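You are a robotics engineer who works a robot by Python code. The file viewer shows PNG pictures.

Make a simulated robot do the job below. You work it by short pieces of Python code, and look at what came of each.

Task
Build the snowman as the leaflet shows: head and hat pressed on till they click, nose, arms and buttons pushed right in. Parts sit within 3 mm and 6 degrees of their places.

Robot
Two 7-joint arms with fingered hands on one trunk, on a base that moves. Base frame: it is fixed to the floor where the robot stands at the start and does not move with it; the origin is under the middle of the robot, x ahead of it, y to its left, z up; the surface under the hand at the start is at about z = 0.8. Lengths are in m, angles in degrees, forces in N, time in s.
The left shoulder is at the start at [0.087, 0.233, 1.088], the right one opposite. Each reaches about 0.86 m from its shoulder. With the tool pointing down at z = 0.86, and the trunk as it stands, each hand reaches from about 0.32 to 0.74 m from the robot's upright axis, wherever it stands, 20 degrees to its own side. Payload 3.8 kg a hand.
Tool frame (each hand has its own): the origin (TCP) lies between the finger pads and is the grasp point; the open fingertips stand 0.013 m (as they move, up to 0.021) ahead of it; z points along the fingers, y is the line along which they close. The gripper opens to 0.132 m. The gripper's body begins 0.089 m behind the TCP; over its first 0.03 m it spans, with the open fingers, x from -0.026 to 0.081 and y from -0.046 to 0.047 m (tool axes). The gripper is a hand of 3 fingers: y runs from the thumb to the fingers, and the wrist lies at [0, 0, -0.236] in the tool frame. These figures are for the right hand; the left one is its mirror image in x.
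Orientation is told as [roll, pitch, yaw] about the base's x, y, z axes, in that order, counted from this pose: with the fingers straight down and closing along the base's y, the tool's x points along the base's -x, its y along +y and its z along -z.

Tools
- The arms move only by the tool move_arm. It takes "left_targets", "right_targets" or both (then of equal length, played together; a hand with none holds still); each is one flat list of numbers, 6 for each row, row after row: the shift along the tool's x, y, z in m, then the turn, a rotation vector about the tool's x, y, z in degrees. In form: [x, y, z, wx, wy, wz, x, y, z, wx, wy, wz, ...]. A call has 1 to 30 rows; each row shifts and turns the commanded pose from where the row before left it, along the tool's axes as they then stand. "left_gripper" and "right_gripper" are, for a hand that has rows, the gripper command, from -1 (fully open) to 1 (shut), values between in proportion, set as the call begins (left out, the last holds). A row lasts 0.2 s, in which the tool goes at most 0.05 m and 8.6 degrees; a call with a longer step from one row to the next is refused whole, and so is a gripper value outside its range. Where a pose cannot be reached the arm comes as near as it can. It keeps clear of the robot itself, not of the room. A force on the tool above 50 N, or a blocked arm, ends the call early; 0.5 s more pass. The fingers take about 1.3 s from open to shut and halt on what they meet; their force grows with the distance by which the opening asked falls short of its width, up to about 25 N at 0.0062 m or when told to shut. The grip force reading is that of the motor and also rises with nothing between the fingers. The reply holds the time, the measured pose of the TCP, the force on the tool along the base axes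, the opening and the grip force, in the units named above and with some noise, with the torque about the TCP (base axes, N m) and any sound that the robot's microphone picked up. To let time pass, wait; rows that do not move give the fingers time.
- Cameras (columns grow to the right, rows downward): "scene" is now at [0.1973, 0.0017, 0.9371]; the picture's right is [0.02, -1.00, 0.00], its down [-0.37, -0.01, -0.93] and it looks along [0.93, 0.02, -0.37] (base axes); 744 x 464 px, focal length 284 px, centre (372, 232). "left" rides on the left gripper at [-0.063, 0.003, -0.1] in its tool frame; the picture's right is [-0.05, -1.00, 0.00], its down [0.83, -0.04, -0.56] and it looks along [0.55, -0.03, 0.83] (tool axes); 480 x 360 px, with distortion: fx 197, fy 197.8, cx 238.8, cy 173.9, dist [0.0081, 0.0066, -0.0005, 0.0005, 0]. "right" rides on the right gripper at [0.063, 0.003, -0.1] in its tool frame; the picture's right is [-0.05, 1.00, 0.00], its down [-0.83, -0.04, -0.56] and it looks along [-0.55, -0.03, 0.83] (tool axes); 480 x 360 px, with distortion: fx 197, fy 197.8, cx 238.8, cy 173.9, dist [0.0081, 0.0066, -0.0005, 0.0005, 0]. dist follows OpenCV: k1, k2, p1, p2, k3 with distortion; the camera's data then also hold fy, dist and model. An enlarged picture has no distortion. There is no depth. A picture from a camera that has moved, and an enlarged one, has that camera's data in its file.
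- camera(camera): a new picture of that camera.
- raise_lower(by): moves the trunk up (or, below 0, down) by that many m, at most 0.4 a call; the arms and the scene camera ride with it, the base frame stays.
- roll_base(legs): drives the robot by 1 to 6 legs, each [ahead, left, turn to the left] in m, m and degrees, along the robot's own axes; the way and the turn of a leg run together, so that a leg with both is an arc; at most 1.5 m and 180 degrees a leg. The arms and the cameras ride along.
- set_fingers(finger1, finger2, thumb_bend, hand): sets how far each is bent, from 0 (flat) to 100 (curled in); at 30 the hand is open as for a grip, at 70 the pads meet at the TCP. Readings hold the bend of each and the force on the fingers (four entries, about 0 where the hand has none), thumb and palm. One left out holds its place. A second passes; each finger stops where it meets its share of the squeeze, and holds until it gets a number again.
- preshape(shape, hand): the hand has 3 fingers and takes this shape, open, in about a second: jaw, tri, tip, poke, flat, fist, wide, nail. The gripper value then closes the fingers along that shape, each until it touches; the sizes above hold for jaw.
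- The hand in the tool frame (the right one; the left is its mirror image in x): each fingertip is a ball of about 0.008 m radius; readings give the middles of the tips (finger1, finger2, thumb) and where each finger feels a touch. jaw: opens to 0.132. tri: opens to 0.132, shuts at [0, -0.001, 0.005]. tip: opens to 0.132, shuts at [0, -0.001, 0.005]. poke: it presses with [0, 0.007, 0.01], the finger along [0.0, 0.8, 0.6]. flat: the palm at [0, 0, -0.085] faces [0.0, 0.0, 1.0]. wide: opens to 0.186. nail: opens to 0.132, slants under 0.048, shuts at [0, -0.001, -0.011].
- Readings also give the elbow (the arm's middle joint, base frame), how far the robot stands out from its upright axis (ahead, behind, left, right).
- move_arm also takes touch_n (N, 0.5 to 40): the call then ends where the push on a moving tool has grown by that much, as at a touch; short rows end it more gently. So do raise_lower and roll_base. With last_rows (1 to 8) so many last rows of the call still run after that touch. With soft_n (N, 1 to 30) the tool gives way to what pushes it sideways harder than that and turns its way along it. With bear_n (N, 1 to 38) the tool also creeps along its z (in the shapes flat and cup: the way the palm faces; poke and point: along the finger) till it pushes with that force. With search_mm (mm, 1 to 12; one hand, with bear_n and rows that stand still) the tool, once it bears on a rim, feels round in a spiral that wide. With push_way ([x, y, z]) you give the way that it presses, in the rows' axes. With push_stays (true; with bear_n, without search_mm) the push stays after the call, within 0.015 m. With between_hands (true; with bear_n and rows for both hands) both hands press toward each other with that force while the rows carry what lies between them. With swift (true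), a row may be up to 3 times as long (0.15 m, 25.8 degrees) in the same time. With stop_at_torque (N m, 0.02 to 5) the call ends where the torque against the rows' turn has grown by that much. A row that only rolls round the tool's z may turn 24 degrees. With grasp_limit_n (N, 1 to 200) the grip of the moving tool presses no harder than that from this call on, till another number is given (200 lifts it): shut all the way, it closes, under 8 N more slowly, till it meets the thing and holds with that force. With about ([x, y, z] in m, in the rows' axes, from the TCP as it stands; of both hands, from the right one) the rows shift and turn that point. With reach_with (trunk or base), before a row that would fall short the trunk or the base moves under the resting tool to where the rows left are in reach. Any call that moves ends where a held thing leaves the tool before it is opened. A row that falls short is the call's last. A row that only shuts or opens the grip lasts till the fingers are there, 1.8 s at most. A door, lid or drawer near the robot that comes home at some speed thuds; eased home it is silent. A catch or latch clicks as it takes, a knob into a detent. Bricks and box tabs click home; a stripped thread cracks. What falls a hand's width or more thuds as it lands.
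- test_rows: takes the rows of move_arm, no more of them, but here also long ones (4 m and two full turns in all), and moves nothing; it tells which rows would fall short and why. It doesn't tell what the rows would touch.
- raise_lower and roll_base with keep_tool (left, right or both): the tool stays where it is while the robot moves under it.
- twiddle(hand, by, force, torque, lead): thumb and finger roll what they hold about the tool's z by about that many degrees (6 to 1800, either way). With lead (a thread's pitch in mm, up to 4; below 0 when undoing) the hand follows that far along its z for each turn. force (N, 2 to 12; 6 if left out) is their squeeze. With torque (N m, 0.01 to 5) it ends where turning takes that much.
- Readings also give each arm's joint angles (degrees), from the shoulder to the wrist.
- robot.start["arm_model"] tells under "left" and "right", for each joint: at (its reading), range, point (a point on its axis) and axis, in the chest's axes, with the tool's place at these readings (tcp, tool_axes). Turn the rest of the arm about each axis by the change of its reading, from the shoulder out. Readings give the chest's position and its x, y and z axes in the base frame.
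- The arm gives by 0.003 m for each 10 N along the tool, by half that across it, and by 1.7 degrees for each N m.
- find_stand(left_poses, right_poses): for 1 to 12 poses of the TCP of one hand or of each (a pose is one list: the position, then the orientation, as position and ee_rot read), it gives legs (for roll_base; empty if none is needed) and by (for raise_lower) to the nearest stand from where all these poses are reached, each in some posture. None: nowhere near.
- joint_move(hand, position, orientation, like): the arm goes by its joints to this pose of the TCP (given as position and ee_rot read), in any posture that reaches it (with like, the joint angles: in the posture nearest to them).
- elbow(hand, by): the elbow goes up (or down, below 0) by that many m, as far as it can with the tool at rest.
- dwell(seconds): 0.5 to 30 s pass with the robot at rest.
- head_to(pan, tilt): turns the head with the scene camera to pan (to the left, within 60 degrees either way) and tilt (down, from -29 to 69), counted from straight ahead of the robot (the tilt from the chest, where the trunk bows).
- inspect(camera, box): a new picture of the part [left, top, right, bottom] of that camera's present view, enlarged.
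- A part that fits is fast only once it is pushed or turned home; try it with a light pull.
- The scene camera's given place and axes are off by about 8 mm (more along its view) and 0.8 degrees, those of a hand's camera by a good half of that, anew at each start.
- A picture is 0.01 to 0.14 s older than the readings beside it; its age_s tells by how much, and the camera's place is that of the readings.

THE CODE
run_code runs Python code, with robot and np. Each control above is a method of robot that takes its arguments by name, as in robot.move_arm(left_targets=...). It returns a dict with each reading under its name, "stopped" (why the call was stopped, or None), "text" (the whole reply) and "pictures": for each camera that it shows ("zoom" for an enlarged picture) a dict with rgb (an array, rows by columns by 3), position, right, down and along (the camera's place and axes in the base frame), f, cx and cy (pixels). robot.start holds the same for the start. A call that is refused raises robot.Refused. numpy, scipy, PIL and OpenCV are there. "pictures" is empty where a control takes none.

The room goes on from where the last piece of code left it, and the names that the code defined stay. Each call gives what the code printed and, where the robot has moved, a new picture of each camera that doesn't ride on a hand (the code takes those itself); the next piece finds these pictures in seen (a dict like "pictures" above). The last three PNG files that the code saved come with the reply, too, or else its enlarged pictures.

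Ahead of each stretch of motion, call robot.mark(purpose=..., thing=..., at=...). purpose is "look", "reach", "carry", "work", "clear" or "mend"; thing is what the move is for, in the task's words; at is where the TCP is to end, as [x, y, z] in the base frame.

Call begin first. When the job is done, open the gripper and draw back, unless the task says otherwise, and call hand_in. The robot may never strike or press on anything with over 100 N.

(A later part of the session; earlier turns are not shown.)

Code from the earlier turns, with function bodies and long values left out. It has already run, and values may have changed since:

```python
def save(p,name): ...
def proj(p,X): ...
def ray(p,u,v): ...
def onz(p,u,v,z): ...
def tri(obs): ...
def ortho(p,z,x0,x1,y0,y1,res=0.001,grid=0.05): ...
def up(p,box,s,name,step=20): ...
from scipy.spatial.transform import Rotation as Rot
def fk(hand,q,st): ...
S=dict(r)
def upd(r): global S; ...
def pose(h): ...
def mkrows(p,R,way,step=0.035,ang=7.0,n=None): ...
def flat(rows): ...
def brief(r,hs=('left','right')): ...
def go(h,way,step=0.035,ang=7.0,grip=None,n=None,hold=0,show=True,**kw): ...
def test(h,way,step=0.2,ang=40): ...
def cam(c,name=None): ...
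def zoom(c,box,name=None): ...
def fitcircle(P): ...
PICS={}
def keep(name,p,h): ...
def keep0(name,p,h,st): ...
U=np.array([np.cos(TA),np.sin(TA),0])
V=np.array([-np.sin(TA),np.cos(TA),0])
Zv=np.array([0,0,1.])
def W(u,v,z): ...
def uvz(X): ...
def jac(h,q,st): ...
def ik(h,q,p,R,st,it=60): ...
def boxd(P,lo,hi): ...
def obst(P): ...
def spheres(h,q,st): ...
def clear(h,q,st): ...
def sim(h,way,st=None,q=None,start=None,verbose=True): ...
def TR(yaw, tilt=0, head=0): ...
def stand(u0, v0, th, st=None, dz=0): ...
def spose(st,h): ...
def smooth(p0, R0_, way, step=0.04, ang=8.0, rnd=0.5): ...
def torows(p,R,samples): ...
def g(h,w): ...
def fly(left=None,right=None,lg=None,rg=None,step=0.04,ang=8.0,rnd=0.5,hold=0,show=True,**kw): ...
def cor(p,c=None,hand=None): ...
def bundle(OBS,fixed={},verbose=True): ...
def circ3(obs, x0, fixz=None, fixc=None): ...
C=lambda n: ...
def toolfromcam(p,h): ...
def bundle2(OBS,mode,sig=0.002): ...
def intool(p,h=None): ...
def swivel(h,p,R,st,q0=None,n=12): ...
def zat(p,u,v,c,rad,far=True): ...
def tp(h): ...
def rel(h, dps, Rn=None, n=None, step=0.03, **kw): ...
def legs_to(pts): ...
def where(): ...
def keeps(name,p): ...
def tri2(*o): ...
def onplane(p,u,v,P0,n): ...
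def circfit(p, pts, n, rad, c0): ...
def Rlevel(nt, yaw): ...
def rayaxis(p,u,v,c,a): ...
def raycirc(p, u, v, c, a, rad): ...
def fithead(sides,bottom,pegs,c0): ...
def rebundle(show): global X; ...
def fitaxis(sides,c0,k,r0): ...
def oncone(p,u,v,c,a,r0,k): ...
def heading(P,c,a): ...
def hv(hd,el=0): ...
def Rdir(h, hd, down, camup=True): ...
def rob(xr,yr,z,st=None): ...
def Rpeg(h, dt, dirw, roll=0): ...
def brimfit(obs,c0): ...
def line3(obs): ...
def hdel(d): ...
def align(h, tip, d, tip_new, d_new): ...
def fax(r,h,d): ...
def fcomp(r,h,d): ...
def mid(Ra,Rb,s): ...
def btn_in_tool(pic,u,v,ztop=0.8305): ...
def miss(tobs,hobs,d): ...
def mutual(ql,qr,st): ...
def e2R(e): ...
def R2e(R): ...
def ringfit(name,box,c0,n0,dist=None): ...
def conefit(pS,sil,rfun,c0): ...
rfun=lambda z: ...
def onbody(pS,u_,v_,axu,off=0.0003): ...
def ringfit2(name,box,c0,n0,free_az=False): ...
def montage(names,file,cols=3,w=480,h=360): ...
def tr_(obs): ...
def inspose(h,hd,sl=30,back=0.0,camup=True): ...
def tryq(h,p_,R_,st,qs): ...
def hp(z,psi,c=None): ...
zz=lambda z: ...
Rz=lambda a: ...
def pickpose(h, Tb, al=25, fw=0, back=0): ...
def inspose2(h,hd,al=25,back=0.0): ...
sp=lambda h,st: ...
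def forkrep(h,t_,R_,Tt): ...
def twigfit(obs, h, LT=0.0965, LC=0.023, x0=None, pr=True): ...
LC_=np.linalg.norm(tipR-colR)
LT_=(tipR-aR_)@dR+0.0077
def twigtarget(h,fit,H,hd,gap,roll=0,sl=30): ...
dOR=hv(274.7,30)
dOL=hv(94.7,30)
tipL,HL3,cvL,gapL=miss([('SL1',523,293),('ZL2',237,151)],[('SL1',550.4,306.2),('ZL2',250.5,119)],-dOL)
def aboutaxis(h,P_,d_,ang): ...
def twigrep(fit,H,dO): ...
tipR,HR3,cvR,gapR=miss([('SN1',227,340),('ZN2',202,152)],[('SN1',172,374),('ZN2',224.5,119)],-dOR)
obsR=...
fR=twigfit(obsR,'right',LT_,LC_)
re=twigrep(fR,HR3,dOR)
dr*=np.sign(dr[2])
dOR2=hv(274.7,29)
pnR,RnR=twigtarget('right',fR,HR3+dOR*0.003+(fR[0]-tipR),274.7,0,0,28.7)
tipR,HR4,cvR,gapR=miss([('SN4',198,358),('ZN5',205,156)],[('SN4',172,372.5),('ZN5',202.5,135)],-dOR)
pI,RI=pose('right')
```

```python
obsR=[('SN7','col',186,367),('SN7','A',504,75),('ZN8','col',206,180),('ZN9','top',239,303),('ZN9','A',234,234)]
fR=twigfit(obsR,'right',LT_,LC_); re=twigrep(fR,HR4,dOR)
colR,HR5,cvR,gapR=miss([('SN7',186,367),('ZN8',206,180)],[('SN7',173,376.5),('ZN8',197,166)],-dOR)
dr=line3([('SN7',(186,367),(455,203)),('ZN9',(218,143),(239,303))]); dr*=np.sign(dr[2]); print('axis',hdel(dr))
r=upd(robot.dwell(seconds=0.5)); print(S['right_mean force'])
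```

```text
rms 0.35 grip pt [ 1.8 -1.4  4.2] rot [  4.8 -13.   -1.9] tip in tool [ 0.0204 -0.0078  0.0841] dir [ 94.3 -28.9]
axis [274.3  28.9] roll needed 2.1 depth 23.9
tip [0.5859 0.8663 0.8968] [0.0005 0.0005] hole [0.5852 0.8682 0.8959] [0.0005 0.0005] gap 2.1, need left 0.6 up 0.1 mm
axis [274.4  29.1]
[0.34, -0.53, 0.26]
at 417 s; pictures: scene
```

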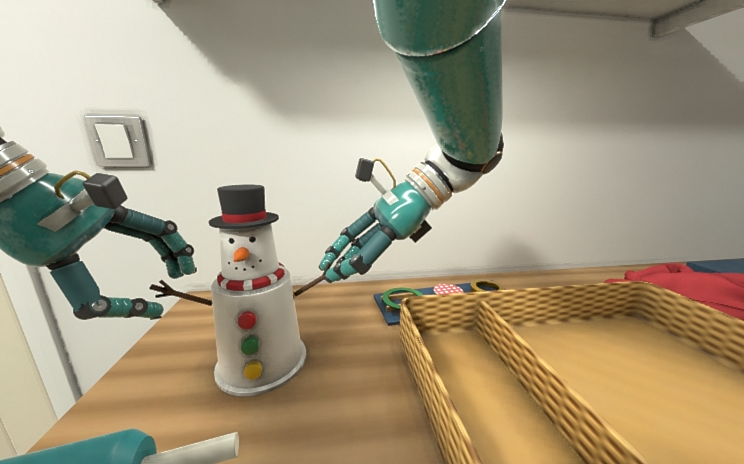

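```python
Pm=HR5-dOR*0.011; axr=np.cross(Zv,dOR); axr/=np.linalg.norm(axr)
pn,Rn=aboutaxis('right',Pm,axr,2.7); pn=pn-U*0.0006-dOR*0.0004; print(1e3*(pn-pose('right')[0]))
r=go('right',[(pn,Rn)],step=0.002,ang=1.5,hold=2)
zr=keep('ZO1',zoom('right',[150,50,330,195],'a.png'),'right')
pr,Rr=pose('right')
robot.mark(purpose='clear',thing='right twig arm',at=[float(a) for a in pr-Rr[:,2]*0.045])
r=upd(robot.move_arm(right_targets=[0]*6,right_gripper=g('right',0.036),grasp_limit_n=200))
zr=keep('ZO2',zoom('right',[150,50,330,195],'b.png'),'right')
zs=keeps('SO3',zoom('scene',[275,255,355,305],'c.png'))
```

```text
[-0.2306 -1.3124 -3.3116]
t 417.4 stopped: None
right [0.4064, 0.9164, 0.9232] [3.6, 50.8, -75.0] F [0.7, -0.9, 1.6] T [0.01, 0.0, 0.02] w 0.0017 gf 10.2 q [109.4, -7.2, 137.7, 78.9, 121.0, 96.8, 134.4] elb [0.1843, 0.8218, 1.2009]
extra {'left_mean force': [-0.03, -0.02, -0.01], 'right_mean force': [0.51, -0.62, 1.27], 'right_touch': [[0.0089, 0.0016, 0.0038], [-0.0106, 0.0017, 0.0058], [0.0001, -0.0036, 0.0033]], "right joints allow a turn about the tool's z of": [40.0, -330.0], 'stops so far': 1}
at 419 s; pictures: scene, a.png, b.png, c.png
```

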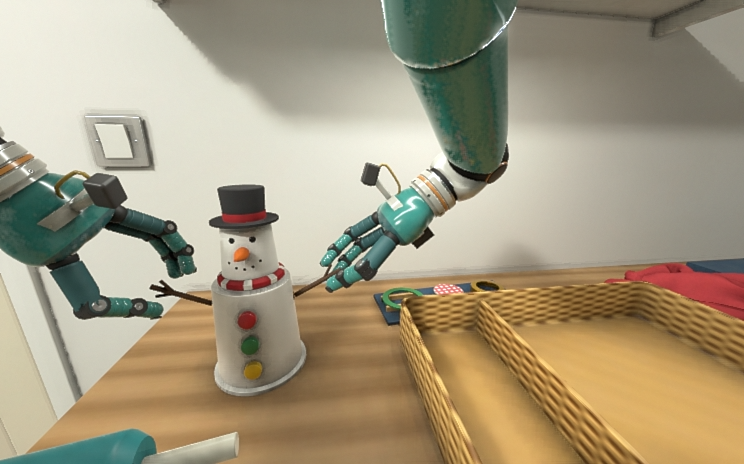

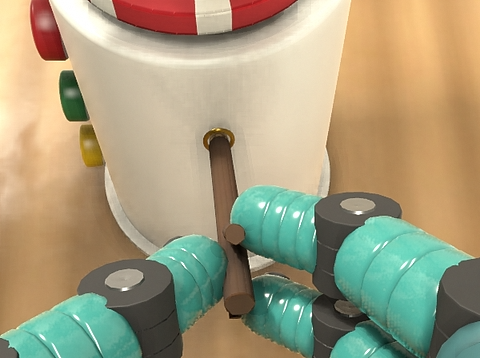

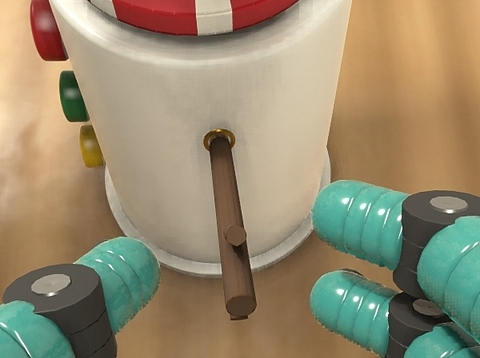

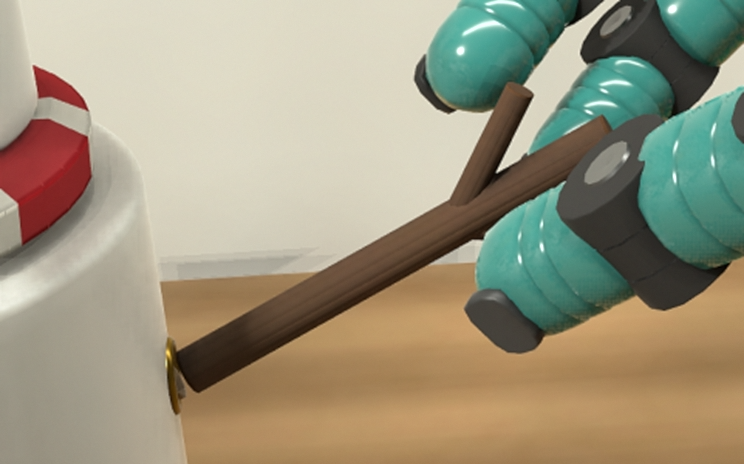

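```python
obsR=[('SO3','col',187,372),('SO3','A',518,90),('ZO2','col',221,146),('ZO2','top',240.5,305.5),('ZO2','A',235.5,236),('ZO2','B',239,315)]
fR=twigfit(obsR,'right',LT_,LC_); re=twigrep(fR,HR5,dOR)
zl=keep('ZO4',zoom('left',[150,30,330,195],'a.png'),'left'); zs=keeps('SO5',zoom('scene',[140,262,240,325],'b.png'))
```

```text
rms 0.55 grip pt [ 1.7 -0.9  4.1] rot [  4.5 -13.   -1.8] tip in tool [ 0.0203 -0.007   0.0841] dir [ 93.9 -26.3]
axis [273.9  26.3] roll needed 1.8 depth 23.8
at 419 s; pictures: a.png, b.png
```

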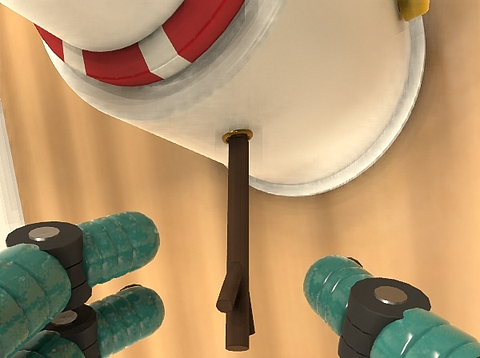

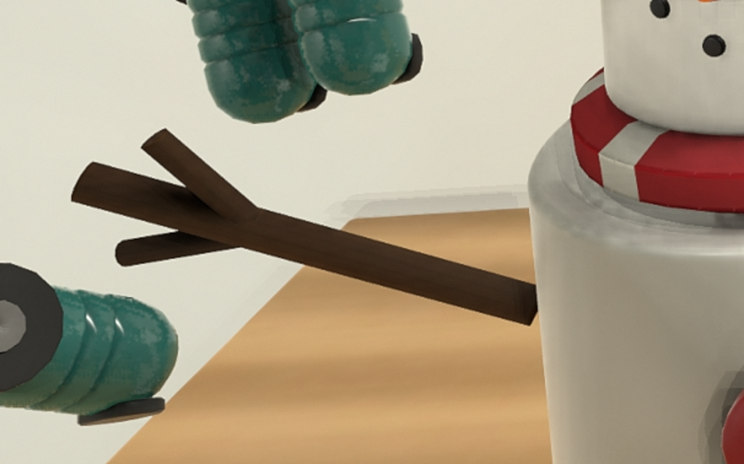

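```python
obsL=[('SO5','top',83,182),('SO5','A',153,138),('SO5','B',120,253),('SO5','col',538,304),('ZO4','top',236.7,347.5),('ZO4','A',223,305.5),('ZO4','B',247,331),('ZO4','col',238.3,141)]
fL=twigfit(obsL,'left',LT_,LC_); twigrep(fL,HL3,dOL)
ztL=fL[1][:,2]; hdL,elL=hdel(ztL); xtL=Zv-(Zv@ztL)*ztL; xtL/=np.linalg.norm(xtL)
topL=fL[0]+ztL*LT_; t_,R_=fL[2],fL[3]; pl,Rl=pose('left')
for al in (12,16,20):
    Rg=Rdir('left',hdL+180,elL+al); cg=topL-ztL*(0.0112+0.0001*(al-10))-xtL*0.0001*al*0.7
    pg=pl+(cg-Rg@np.array([0,-0.0008,0.0047])-t_)
    print(al); sim('left',[(pg,Rg)]); print(test('left',[(pg,Rg)])[:250])
```

```text
rms 0.19 grip pt [ 5.2 -0.2  1.6] rot [ -5.2 -38.1  17.7] tip in tool [-0.0458  0.0011  0.0662] dir [273.9 -25.3]
axis [93.9 25.3] roll needed 13.7 depth 23.7
12
  q [  90.   41. -107.   43.   -5.   69.  165.] err 0.0001 elbow uvz [0.283 1.204 1.174]
  clear {} emax 0.0001
every row is in reach
left fingertips at the last pose, as now bent (base frame): [[0.379, 1.114, 0.931], [0.375, 1.128, 0.912], [0.322, 1.107, 0.922]]
16
  q [  93.   42. -110.   46.   -7.   67.  167.] err 0.0000 elbow uvz [0.284 1.202 1.188]
  clear {} emax 0.0000
every row is in reach
left fingertips at the last pose, as now bent (base frame): [[0.379, 1.114, 0.93], [0.375, 1.129, 0.912], [0.322, 1.106, 0.922]]
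20
  q [  96.   42. -113.   49.   -9.   65.  169.] err 0.0000 elbow uvz [0.286 1.199 1.201]
  clear {} emax 0.0000
every row is in reach
left fingertips at the last pose, as now bent (base frame): [[0.379, 1.113, 0.929], [0.375, 1.129, 0.912], [0.322, 1.106, 0.921]]
at 419 s; pictures: scene
```

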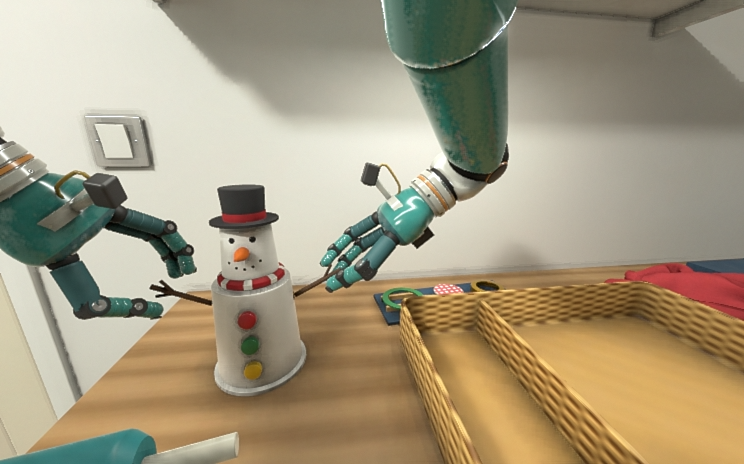

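```python
al=12
Rg=Rdir('left',hdL+180,elL+al); cg=topL-ztL*(0.0112+0.0001*(al-10))-xtL*0.0001*al*0.7
pg=pl+(cg-Rg@np.array([0,-0.0008,0.0047])-t_)
pr,Rr=pose('right'); wayR=[(pr-Rr[:,2]*0.05,Rr),(pr-Rr[:,2]*0.085-U*0.035,Rr)]
q,wo,em=sim('right',wayR)
if em<0.002 and all(v[0]>0.03 for v in wo.values()):
    robot.mark(purpose='mend',thing='left twig arm',at=[float(a) for a in pg])
    r=fly(left=[(pg,Rg)],right=wayR,step=0.02,ang=5,hold=2)
    zl=keep('ZP1',zoom('left',[150,50,330,195],'a.png'),'left'); zs=keeps('SP2',zoom('scene',[140,262,240,325],'b.png'))
    up(PICS['ZP1'],(190,110,290,350),4,'c.png')
```

```text
q [111.  -4. 135.  82. 118. 102. 132.] err 0.0000 elbow uvz [0.359 0.754 1.218]
  q [114.  -5. 134.  93. 115. 108. 126.] err 0.0000 elbow uvz [0.351 0.763 1.234]
  clear {} emax 0.0000
t 421.3 stopped: None
left [0.3487, 1.117, 0.9234] [-0.3, -53.0, -74.0] F [-0.4, 0.0, -1.3] T [-0.02, -0.02, -0.02] w 0.0402 gf 0.1 q [90.3, 41.4, -107.2, 43.8, -4.9, 69.5, 164.8] elb [0.0255, 1.2392, 1.1769]
right [0.3842, 0.8464, 0.9778] [3.6, 50.7, -74.9] F [-0.7, -0.6, 0.0] T [-0.02, 0.0, -0.01] w 0.0344 gf 0.0 q [114.7, -4.8, 134.1, 93.4, 114.4, 108.0, 125.9] elb [0.1853, 0.8206, 1.2353]
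extra {'left_mean force': [0.26, 0.48, 0.16], 'right_mean force': [0.71, 0.1, -0.04], "left joints allow a turn about the tool's z of": [350.0, -10.0], "right joints allow a turn about the tool's z of": [50.0, -300.0], 'stops so far': 1}
at 421 s; pictures: scene, a.png, b.png, c.png
```

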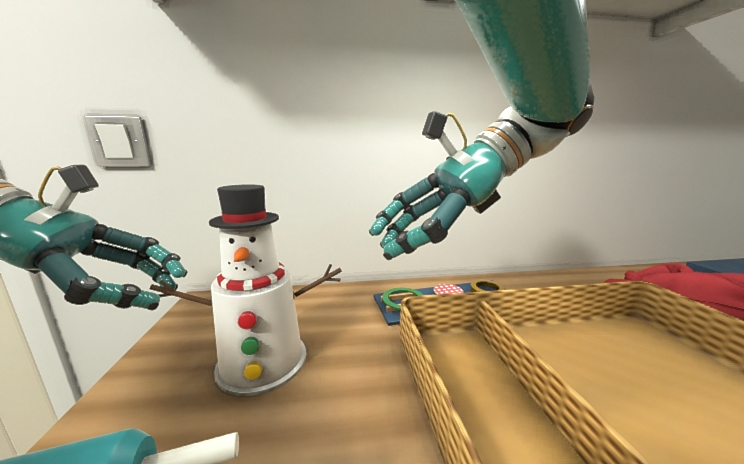

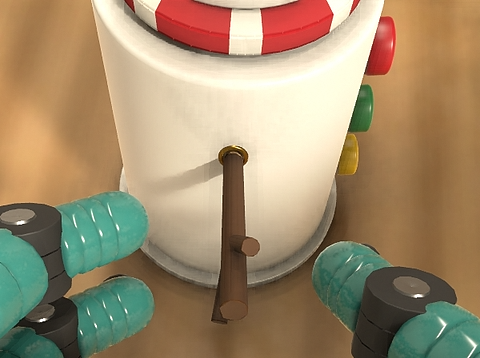

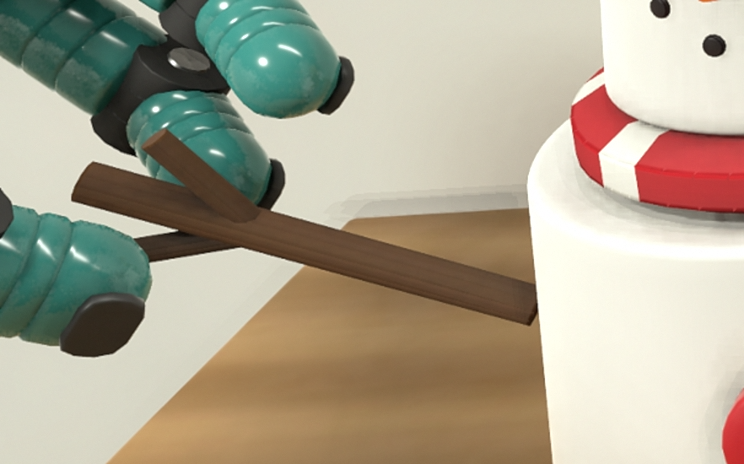

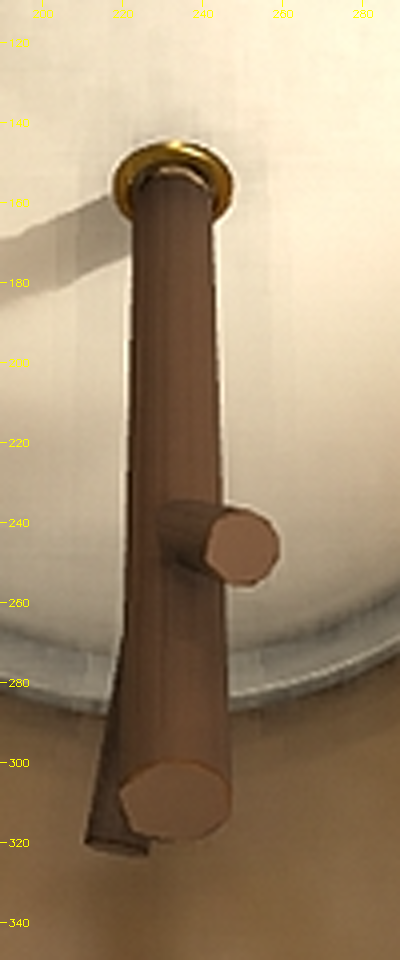

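```python
obsL=[('SP2','top',83,182),('SP2','A',153,138),('SP2','col',538,304),('ZP1','top',233.5,309),('ZP1','A',250,246),('ZP1','B',218.5,320),('ZP1','col',232.5,161)]
fL=twigfit(obsL,'left',LT_,LC_); twigrep(fL,HL3,dOL)
def tipsonfork(h,fit):
    p_,Q,t_,R_=fit
    for nm,ft in zip(('f1','f2','th'),S[h+'_fingertips']):
        e_=Q.T@(t_+R_@np.array([ft[0],0,ft[2]])-p_); a_=e_[0]; b_=e_[2]-LT_+0.8997
        s_=abs(a_)*np.sin(np.radians(35))+(b_-0.874)*np.cos(np.radians(35)); off=abs(a_)*np.cos(np.radians(35))-(b_-0.874)*np.sin(np.radians(35))
        print(nm,'a %.1f b %.4f side %.1f | along prong %.1f (of 22) off %.1f'%(1e3*a_,b_,1e3*e_[1],1e3*s_,1e3*off))
tipsonfork('left',fL); print('right was'); tipsonfork('right',fR)
```

```text
rms 0.23 grip pt [0.3 0.8 4.7] rot [  2.2 -11.3 -15.2] tip in tool [-0.016   0.0017  0.0853] dir [274.4 -25.6]
axis [94.4 25.6] roll needed 15.6 depth 23.8
f1 a 11.3 b 0.8850 side 2.3 | along prong 15.4 (of 22) off 3.0
f2 a -10.8 b 0.8906 side -3.7 | along prong 19.8 (of 22) off -0.7
th a 0.7 b 0.8878 side -0.6 | along prong 11.7 (of 22) off -7.3
right was
f1 a 9.6 b 0.8838 side -0.8 | along prong 13.5 (of 22) off 2.2
f2 a -13.6 b 0.8890 side -1.3 | along prong 20.1 (of 22) off 2.6
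th a -1.2 b 0.8876 side -0.9 | along prong 11.8 (of 22) off -6.8
at 421 s; pictures: none, as the robot has not moved
```

```python
r=upd(robot.move_arm(left_targets=[0.001,0.0015,-0.0005,0,0,0],left_gripper=g('left',0.02)))
r=upd(robot.move_arm(left_targets=[0]*6,left_gripper=1,grasp_limit_n=8))
r=upd(robot.dwell(seconds=0.6)); brief(r,('left',)); print(S['left_finger forces'])
zl=keep('ZP3',zoom('left',[150,50,330,195],'a.png'),'left'); zs=keeps('SP4',zoom('scene',[140,262,240,325],'b.png'))
up(PICS['ZP3'],(190,110,290,350),4,'c.png')
```

```text
t 424.8 stopped: None
left [0.351, 1.1191, 0.9231] [-0.2, -52.9, -74.1] F [0.6, -0.4, 0.4] T [-0.01, -0.03, -0.01] w 0.0013 gf 7.7 q [90.2, 40.9, -107.2, 42.5, -4.9, 70.2, 164.7] elb [0.0308, 1.2355, 1.1726]
extra {'left_mean force': [-0.28, -0.03, -0.5], 'left_touch': [[-0.0117, 0.0019, 0.0055], [0.0097, 0.002, 0.0039], [-0.0013, -0.0029, 0.0041]], 'right_mean force': [-0.5, 0.28, -0.55], 'stops so far': 1}
[3.7, 3.2, 0.0, 0.1, 6.8, 0.1]
at 425 s; pictures: scene, a.png, b.png, c.png
```

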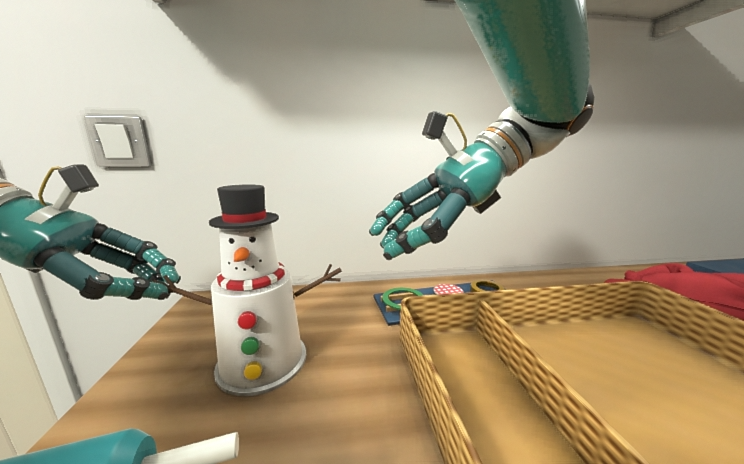

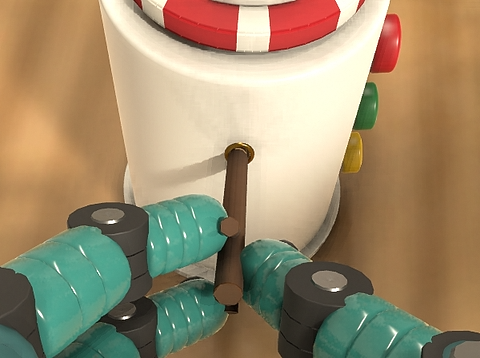

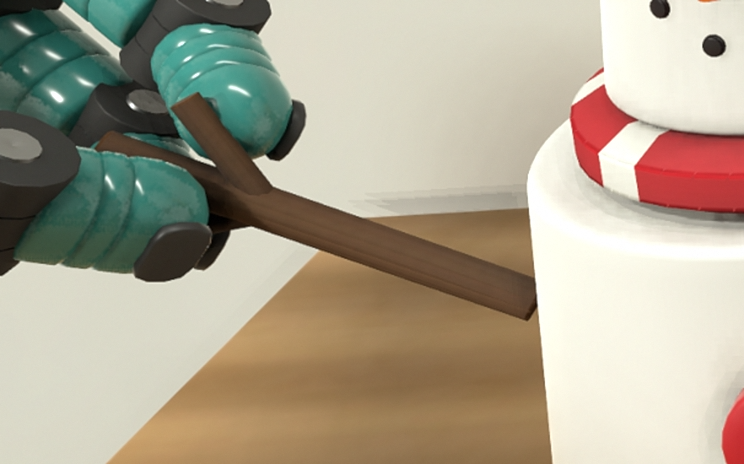

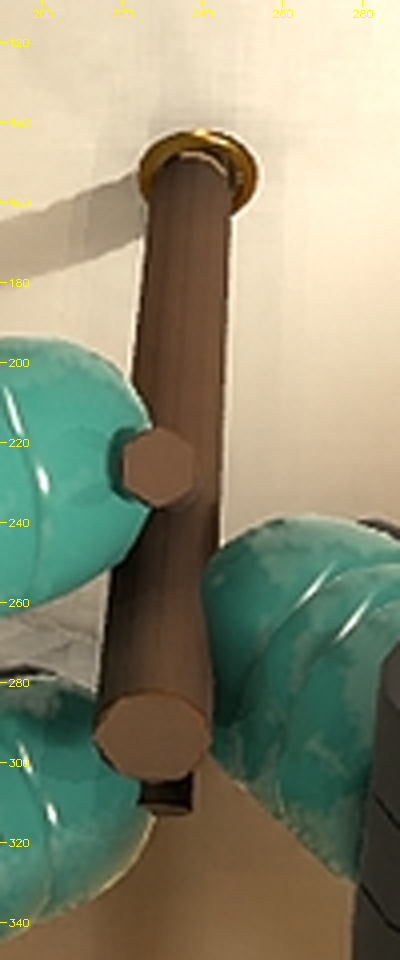

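```python
topRest=fL[0]+fL[1][:,2]*LT_; tipRest=fL[0].copy(); zRest=fL[1][:,2].copy()
obsL=[('SP4','A',186,101),('SP4','col',536,298),('ZP3','top',228,293),('ZP3','A',229,226),('ZP3','B',230.5,310),('ZP3','col',237,157)]
fL2=twigfit(obsL,'left',LT_,LC_); twigrep(fL2,HL3,dOL)
top2=fL2[0]+fL2[1][:,2]*LT_; print(1e3*(uvz(top2)-uvz(topRest)),1e3*(uvz(fL2[0])-uvz(tipRest)))
hdr,elr=hdel(zRest)
pn,Rn=twigtarget('left',fL2,tipRest-zRest*0.0003,hdr,0,0,elr+0.3); pl,Rl=pose('left')
print(1e3*(uvz(pn)-uvz(pl)),np.degrees(Rot.from_matrix(Rl.T@Rn).as_rotvec()))
```

```text
rms 0.10 grip pt [-3.5  1.8  5.2] rot [-2.  -8.8  2.8] tip in tool [-0.0161 -0.0007  0.0865] dir [271.7 -28.2]
axis [91.7 28.2] roll needed -4.1 depth 23.5
[ 3.1289 -1.2507  3.4565] [-0.9022  0.4941 -0.4005]
[-2.6632  0.5525 -3.0943] [-2.8154 -2.382   2.3727]
at 425 s; pictures: none, as the robot has not moved
```

```python
r=go('left',[(pn,Rn)],step=0.002,ang=1.5,hold=2)
zl=keep('ZP5',zoom('left',[150,50,330,195],'a.png'),'left'); zs=keeps('SP6',zoom('scene',[140,262,240,325],'b.png'))
up(PICS['ZP5'],(190,110,290,350),4,'c.png')
```

```text
t 425.9 stopped: None
left [0.3482, 1.1187, 0.9217] [6.0, -54.8, -78.0] F [-0.1, 0.2, 0.0] T [0.02, 0.01, 0.03] w 0.0013 gf 8.1 q [89.0, 44.5, -105.4, 49.1, -4.2, 64.6, 161.0] elb [0.0125, 1.2451, 1.175]
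extra {'left_mean force': [0.03, 0.15, -0.3], 'left_touch': [[-0.0125, 0.0032, 0.0051], [0.0096, 0.0021, 0.0041], [-0.0028, -0.0029, 0.0042]], 'right_mean force': [0.04, -0.3, 0.08], "left joints allow a turn about the tool's z of": [350.0, -20.0], 'stops so far': 1}
at 426 s; pictures: scene, a.png, b.png, c.png
```

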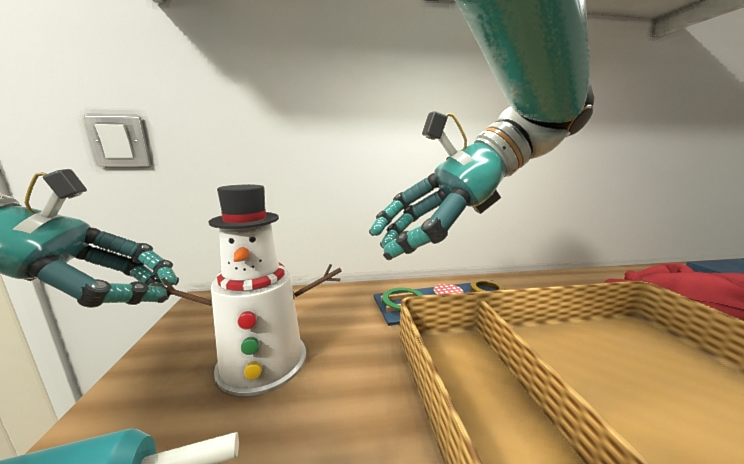

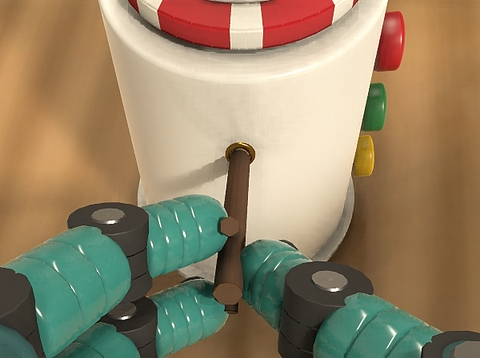

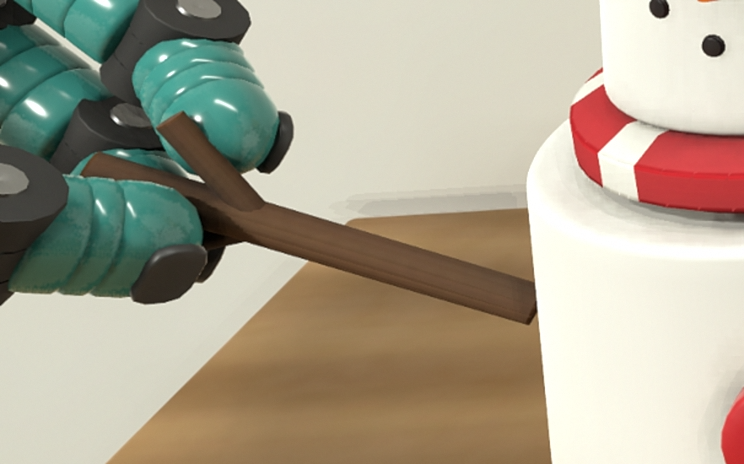

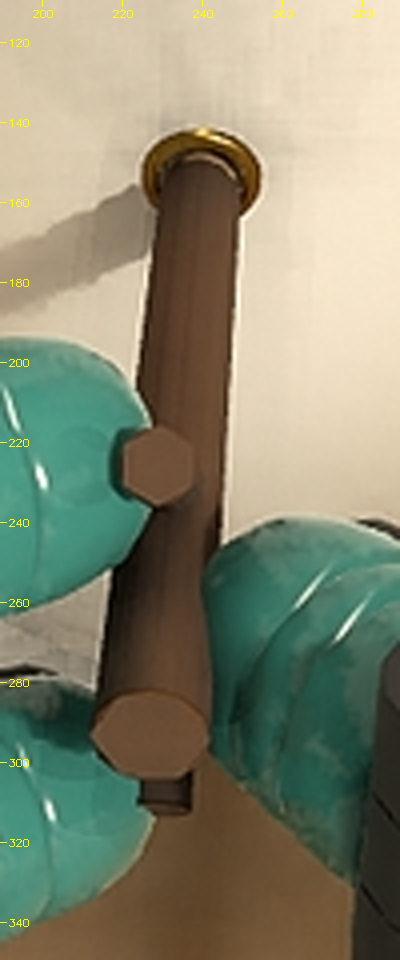

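```python
pl,Rl=pose('left')
robot.mark(purpose='clear',thing='left twig arm',at=[float(a) for a in pl-Rl[:,2]*0.07])
r=upd(robot.move_arm(left_targets=[0]*6,left_gripper=g('left',0.04),grasp_limit_n=200))
zl=keep('ZP7',zoom('left',[150,50,330,195],'a.png'),'left'); zs=keeps('SP8',zoom('scene',[140,262,240,325],'b.png'))
up(PICS['ZP7'],(190,110,290,350),4,'c.png')
```

```text
at 427 s; pictures: scene, a.png, b.png, c.png
```

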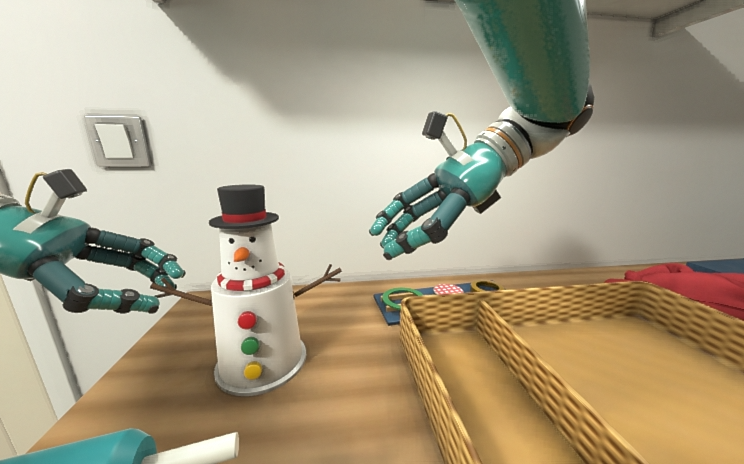

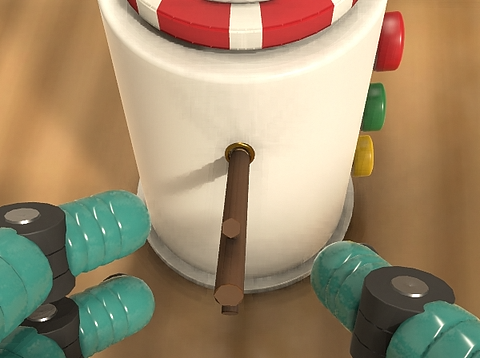

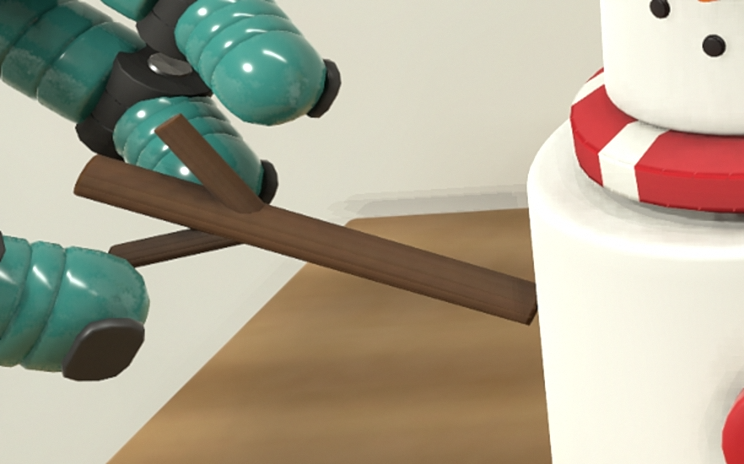

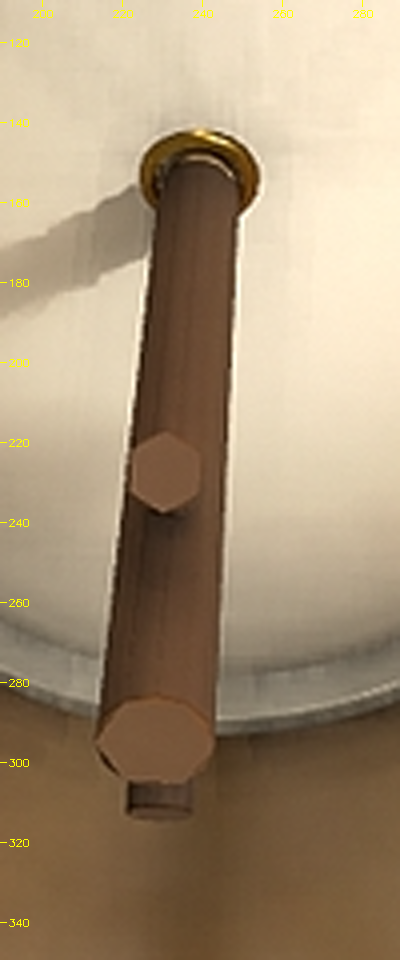

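```python
obsL=[('SP8','top',86,175),('SP8','A',168,123),('SP8','B',112,255),('SP8','col',537,302),('ZP7','top',228.5,295),('ZP7','A',230.5,227.5),('ZP7','B',229,311.5),('ZP7','col',239,158)]
fL=twigfit(obsL,'left',LT_,LC_); twigrep(fL,HL3,dOL)
pl,Rl=pose('left'); wayL=[(pl-Rl[:,2]*0.04-U*0.003,Rl),(pl-Rl[:,2]*0.075-U*0.06,Rl)]
q,wo,em=sim('left',wayL); print(test('left',wayL)[:40])
if em<0.002 and all(v[0]>0.03 for v in wo.values()):
    r=fly(left=wayL,step=0.025,hold=1,rnd=0.35)
    zs=keeps('SQ1',zoom('scene',[120,170,380,400],'a.png'))
    zl=keep('ZQ2',cam('left','b.png'),'left'); zr=keep('ZQ3',cam('right','c.png'),'right')
```

```text
rms 0.28 grip pt [-2.7  1.4  5.3] rot [-2.2 -8.9  1.6] tip in tool [-0.0155 -0.0016  0.0865] dir [274.1 -26.3]
axis [94.1 26.3] roll needed 1.0 depth 23.6
  q [  90.   49. -106.   50.   -4.   68.  161.] err 0.0000 elbow uvz [0.263 1.236 1.189]
  q [  93.   63. -107.   71.   -6.   62.  161.] err 0.0000 elbow uvz [0.21  1.291 1.227]
  clear {} emax 0.0000
every row is in reach
left fingertips at
t 428.9 stopped: None
left [0.2655, 1.1641, 0.9636] [6.1, -54.8, -78.0] F [0.2, -0.9, -0.8] T [0.02, 0.01, -0.01] w 0.0388 gf 0.2 q [92.8, 64.0, -106.9, 71.5, -6.6, 61.6, 160.7] elb [-0.0658, 1.3079, 1.2265]
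extra {"left joints allow a turn about the tool's z of": [360.0, -30.0], 'stops so far': 1}
at 429 s; pictures: scene, a.png, b.png, c.png
```

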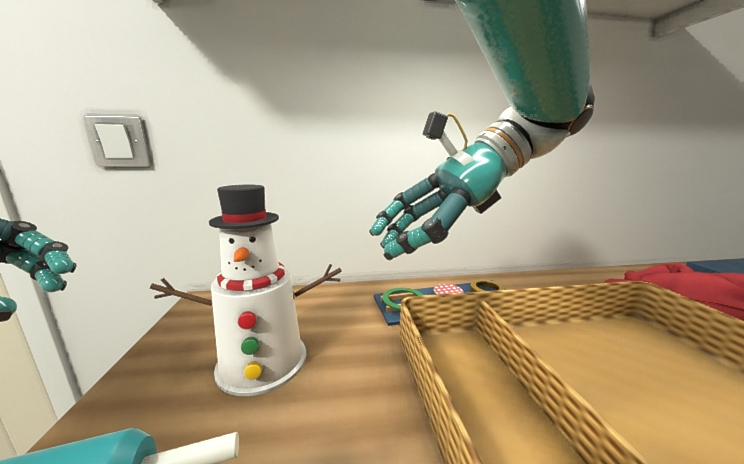

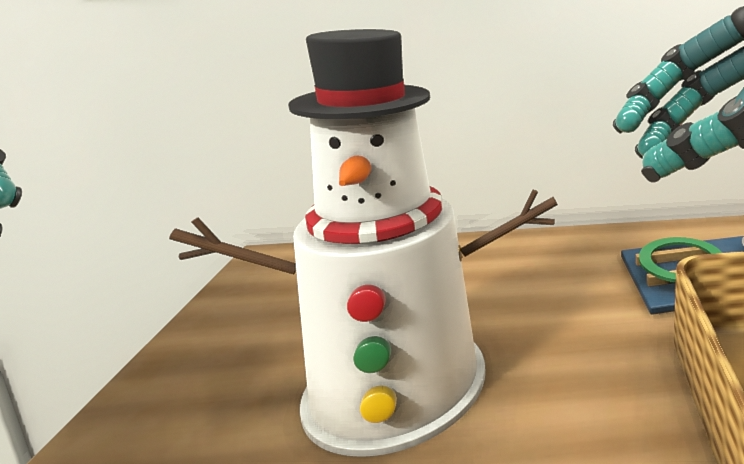

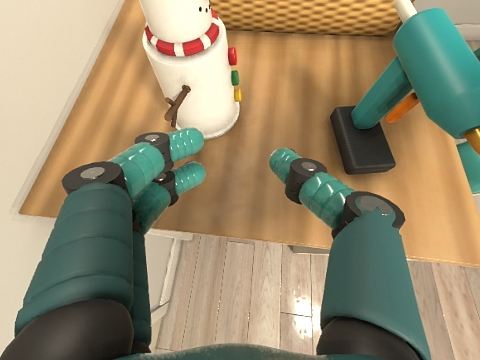

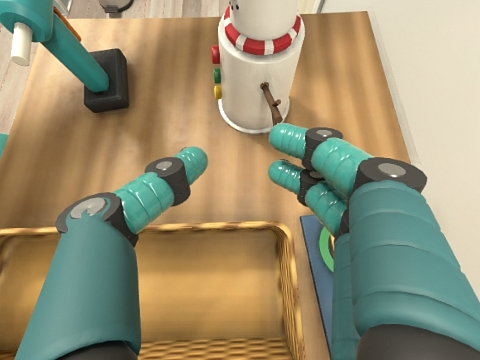

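```python
zl=keep('ZQ4',zoom('left',[195,35,275,110],'a.png'),'left')
zs=keeps('SQ5',zoom('scene',[190,205,310,295],'b.png'))
zr=keep('ZQ6',zoom('right',[190,30,290,110],'c.png'),'right')
```

```text
at 429 s; pictures: a.png, b.png, c.png
```

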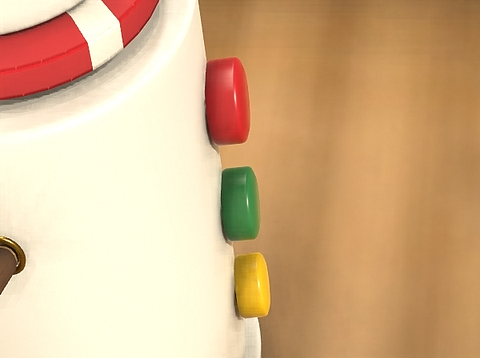

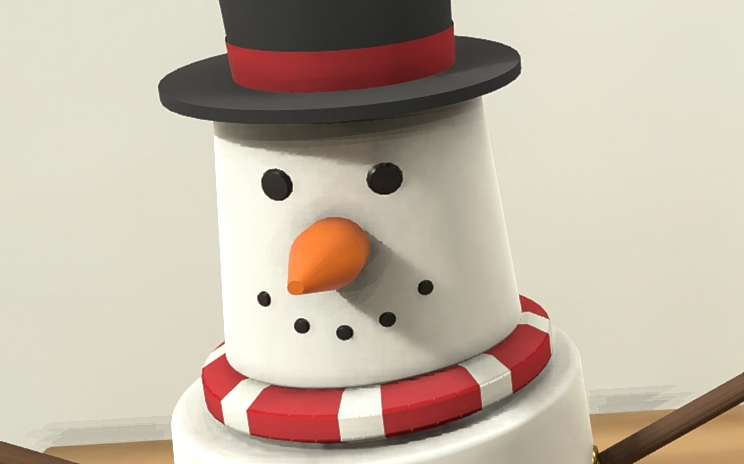

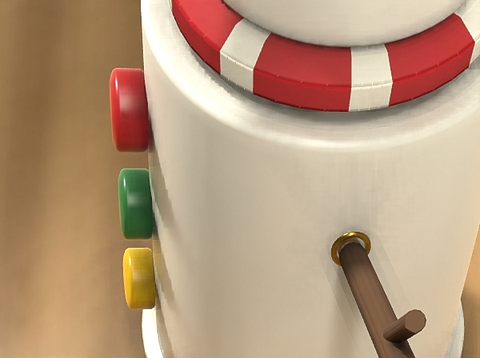

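```python
axf=(HL3+HR5)/2; axf[2]=0; print('axis',uvz(axf),'facing',hdel(HL3-HR5)[0]+90)
pS=C('SQ5')
for rad in (0.0648,0.0678): print(rad,proj(pS,axf+hv(184.5)*rad+zz(0.9745+(rad-0.0648)*0.12)))
def oncyl(pS,u_,v_,rf):
    o=np.array(pS['position']); d=ray(pS,u_,v_); ss=np.linspace(0.2,0.6,8000); P_=o+ss[:,None]*d
    k=np.argmax(np.linalg.norm(P_[:,:2]-axf[:2],axis=1)<rf(P_[:,2])); e=P_[k]-axf; return round(hdel(e*[1,1,0])[0],1),round(P_[k][2],4)
rh=lambda z:0.032-(z-0.937)*0.004/0.062
print('eyes',oncyl(pS,277,184,rh),oncyl(pS,385,178,rh),'mouth',oncyl(pS,345,332,rh),oncyl(pS,264,298,rh),oncyl(pS,426,287,rh))
print('head silhouettes',[np.round(rayaxis(pS,*a_,axf,Zv),4) for a_ in ((215,150),(488,135),(225,340),(518,300))])
pB=C('SQ1'); print('buttons',[oncyl(pB,*a_,lambda z:rfun(z)+0.008) for a_ in ((364,305),(371,356),(377,406))])
print('brim',[np.round(rayaxis(pS,*a_,axf,Zv),4) for a_ in ((159,92),(521,58))])
print(S['left_grip_width'],S['right_grip_width'],uvz(pose('left')[0]),uvz(pose('right')[0]))
```

```text
axis [0.5818 0.9161 0.    ] facing 184.1
0.0648 [[299.5304 289.5512]]
0.0678 [[295.7202 293.5728]]
eyes (np.float64(161.5), np.float64(0.9846)) (np.float64(205.7), np.float64(0.9846)) mouth (np.float64(183.3), np.float64(0.9513)) (np.float64(149.6), np.float64(0.9584)) (np.float64(216.2), np.float64(0.9584))
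head silhouettes [array([-0.029 ,  0.9879]), array([0.0289, 0.9847]), array([-0.0328,  0.943 ]), array([0.0321, 0.9419])]
buttons [(np.float64(183.9), np.float64(0.9004)), (np.float64(184.4), np.float64(0.8691)), (np.float64(184.5), np.float64(0.8372))]
brim [array([-0.0379,  1.0025]), array([0.0379, 1.0031])]
0.0388 0.0344 [0.5017 1.0835 0.9636] [0.5503 0.7475 0.9757]
at 429 s; pictures: none, as the robot has not moved
```

```python
pl,Rl=pose('left'); pr,Rr=pose('right')
wayL=[(pl+zz(0.05)+V*0.01-U*0.01,Rl)]
wayR=[(pr+zz(0.04)-V*0.05-U*0.02,Rot.from_rotvec(-U*np.radians(14)).as_matrix()@Rr)]
print(hdel(Rr[:,2]),hdel(wayR[0][1][:,2]))
q1_,wo,em=sim('left',wayL); q2_,wo2,em2=sim('right',wayR)
if max(em,em2)<0.002 and all(v[0]>0.03 for v in list(wo.values())+list(wo2.values())):
    robot.mark(purpose='clear',thing='snowman',at=[float(a) for a in wayR[0][0]])
    r=fly(left=wayL,right=wayR,lg=-1,rg=-1,step=0.016,ang=4,hold=2)
    zs=keeps('SR1',zoom('scene',[120,170,380,400],'a.png'))
```

```text
[ 88.5 -39.2] [ 88.  -53.2]
  q [  98.   69. -108.   76.   -8.   64.  165.] err 0.0000 elbow uvz [0.188 1.304 1.256]
  clear {} emax 0.0000
  q [119.  -8. 124. 100. 103. 108. 125.] err 0.0000 elbow uvz [0.335 0.78  1.258]
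  clear {'shelf': (0.08, 'fore')} emax 0.0000
t 430.9 stopped: None
left [0.2547, 1.1733, 1.0132] [6.0, -54.8, -78.0] F [-0.2, 0.4, -0.3] T [-0.03, -0.03, -0.01] w 0.1316 gf 0.0 q [98.1, 69.1, -107.1, 75.2, -7.9, 64.3, 164.9] elb [-0.0829, 1.3143, 1.2557]
right [0.3755, 0.792, 1.0158] [2.4, 36.8, -75.8] F [-0.3, 0.1, -0.4] T [-0.01, -0.03, 0.04] w 0.132 gf 0.0 q [121.6, -6.2, 127.2, 100.2, 101.0, 105.9, 124.2] elb [0.1651, 0.8296, 1.2723]
extra {'left_mean force': [-0.06, 0.25, 0.13], 'right_mean force': [-0.48, -0.19, -0.52], "left joints allow a turn about the tool's z of": [360.0, -30.0], "right joints allow a turn about the tool's z of": [40.0, -290.0], 'stops so far': 1}
at 431 s; pictures: scene, a.png
```

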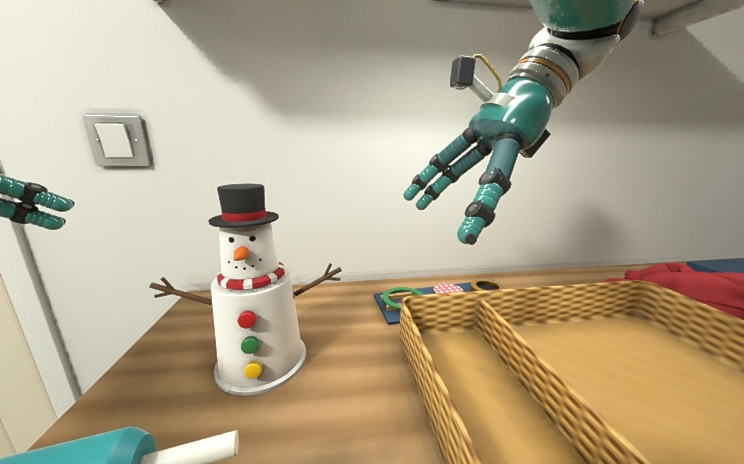

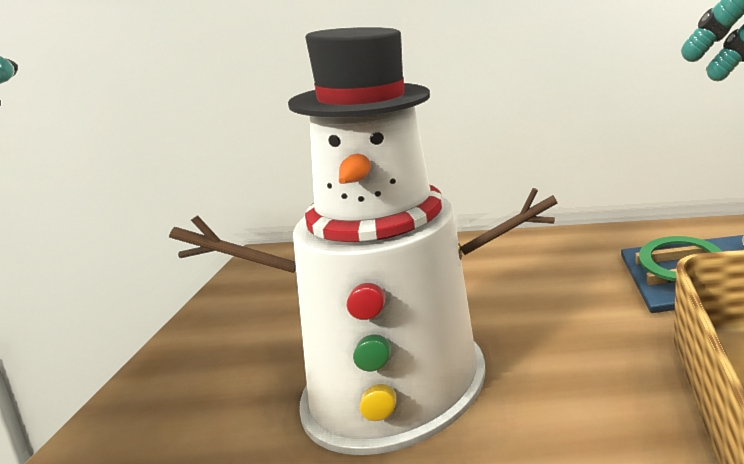

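Request:
hand_in()

```text
Handed in.
```

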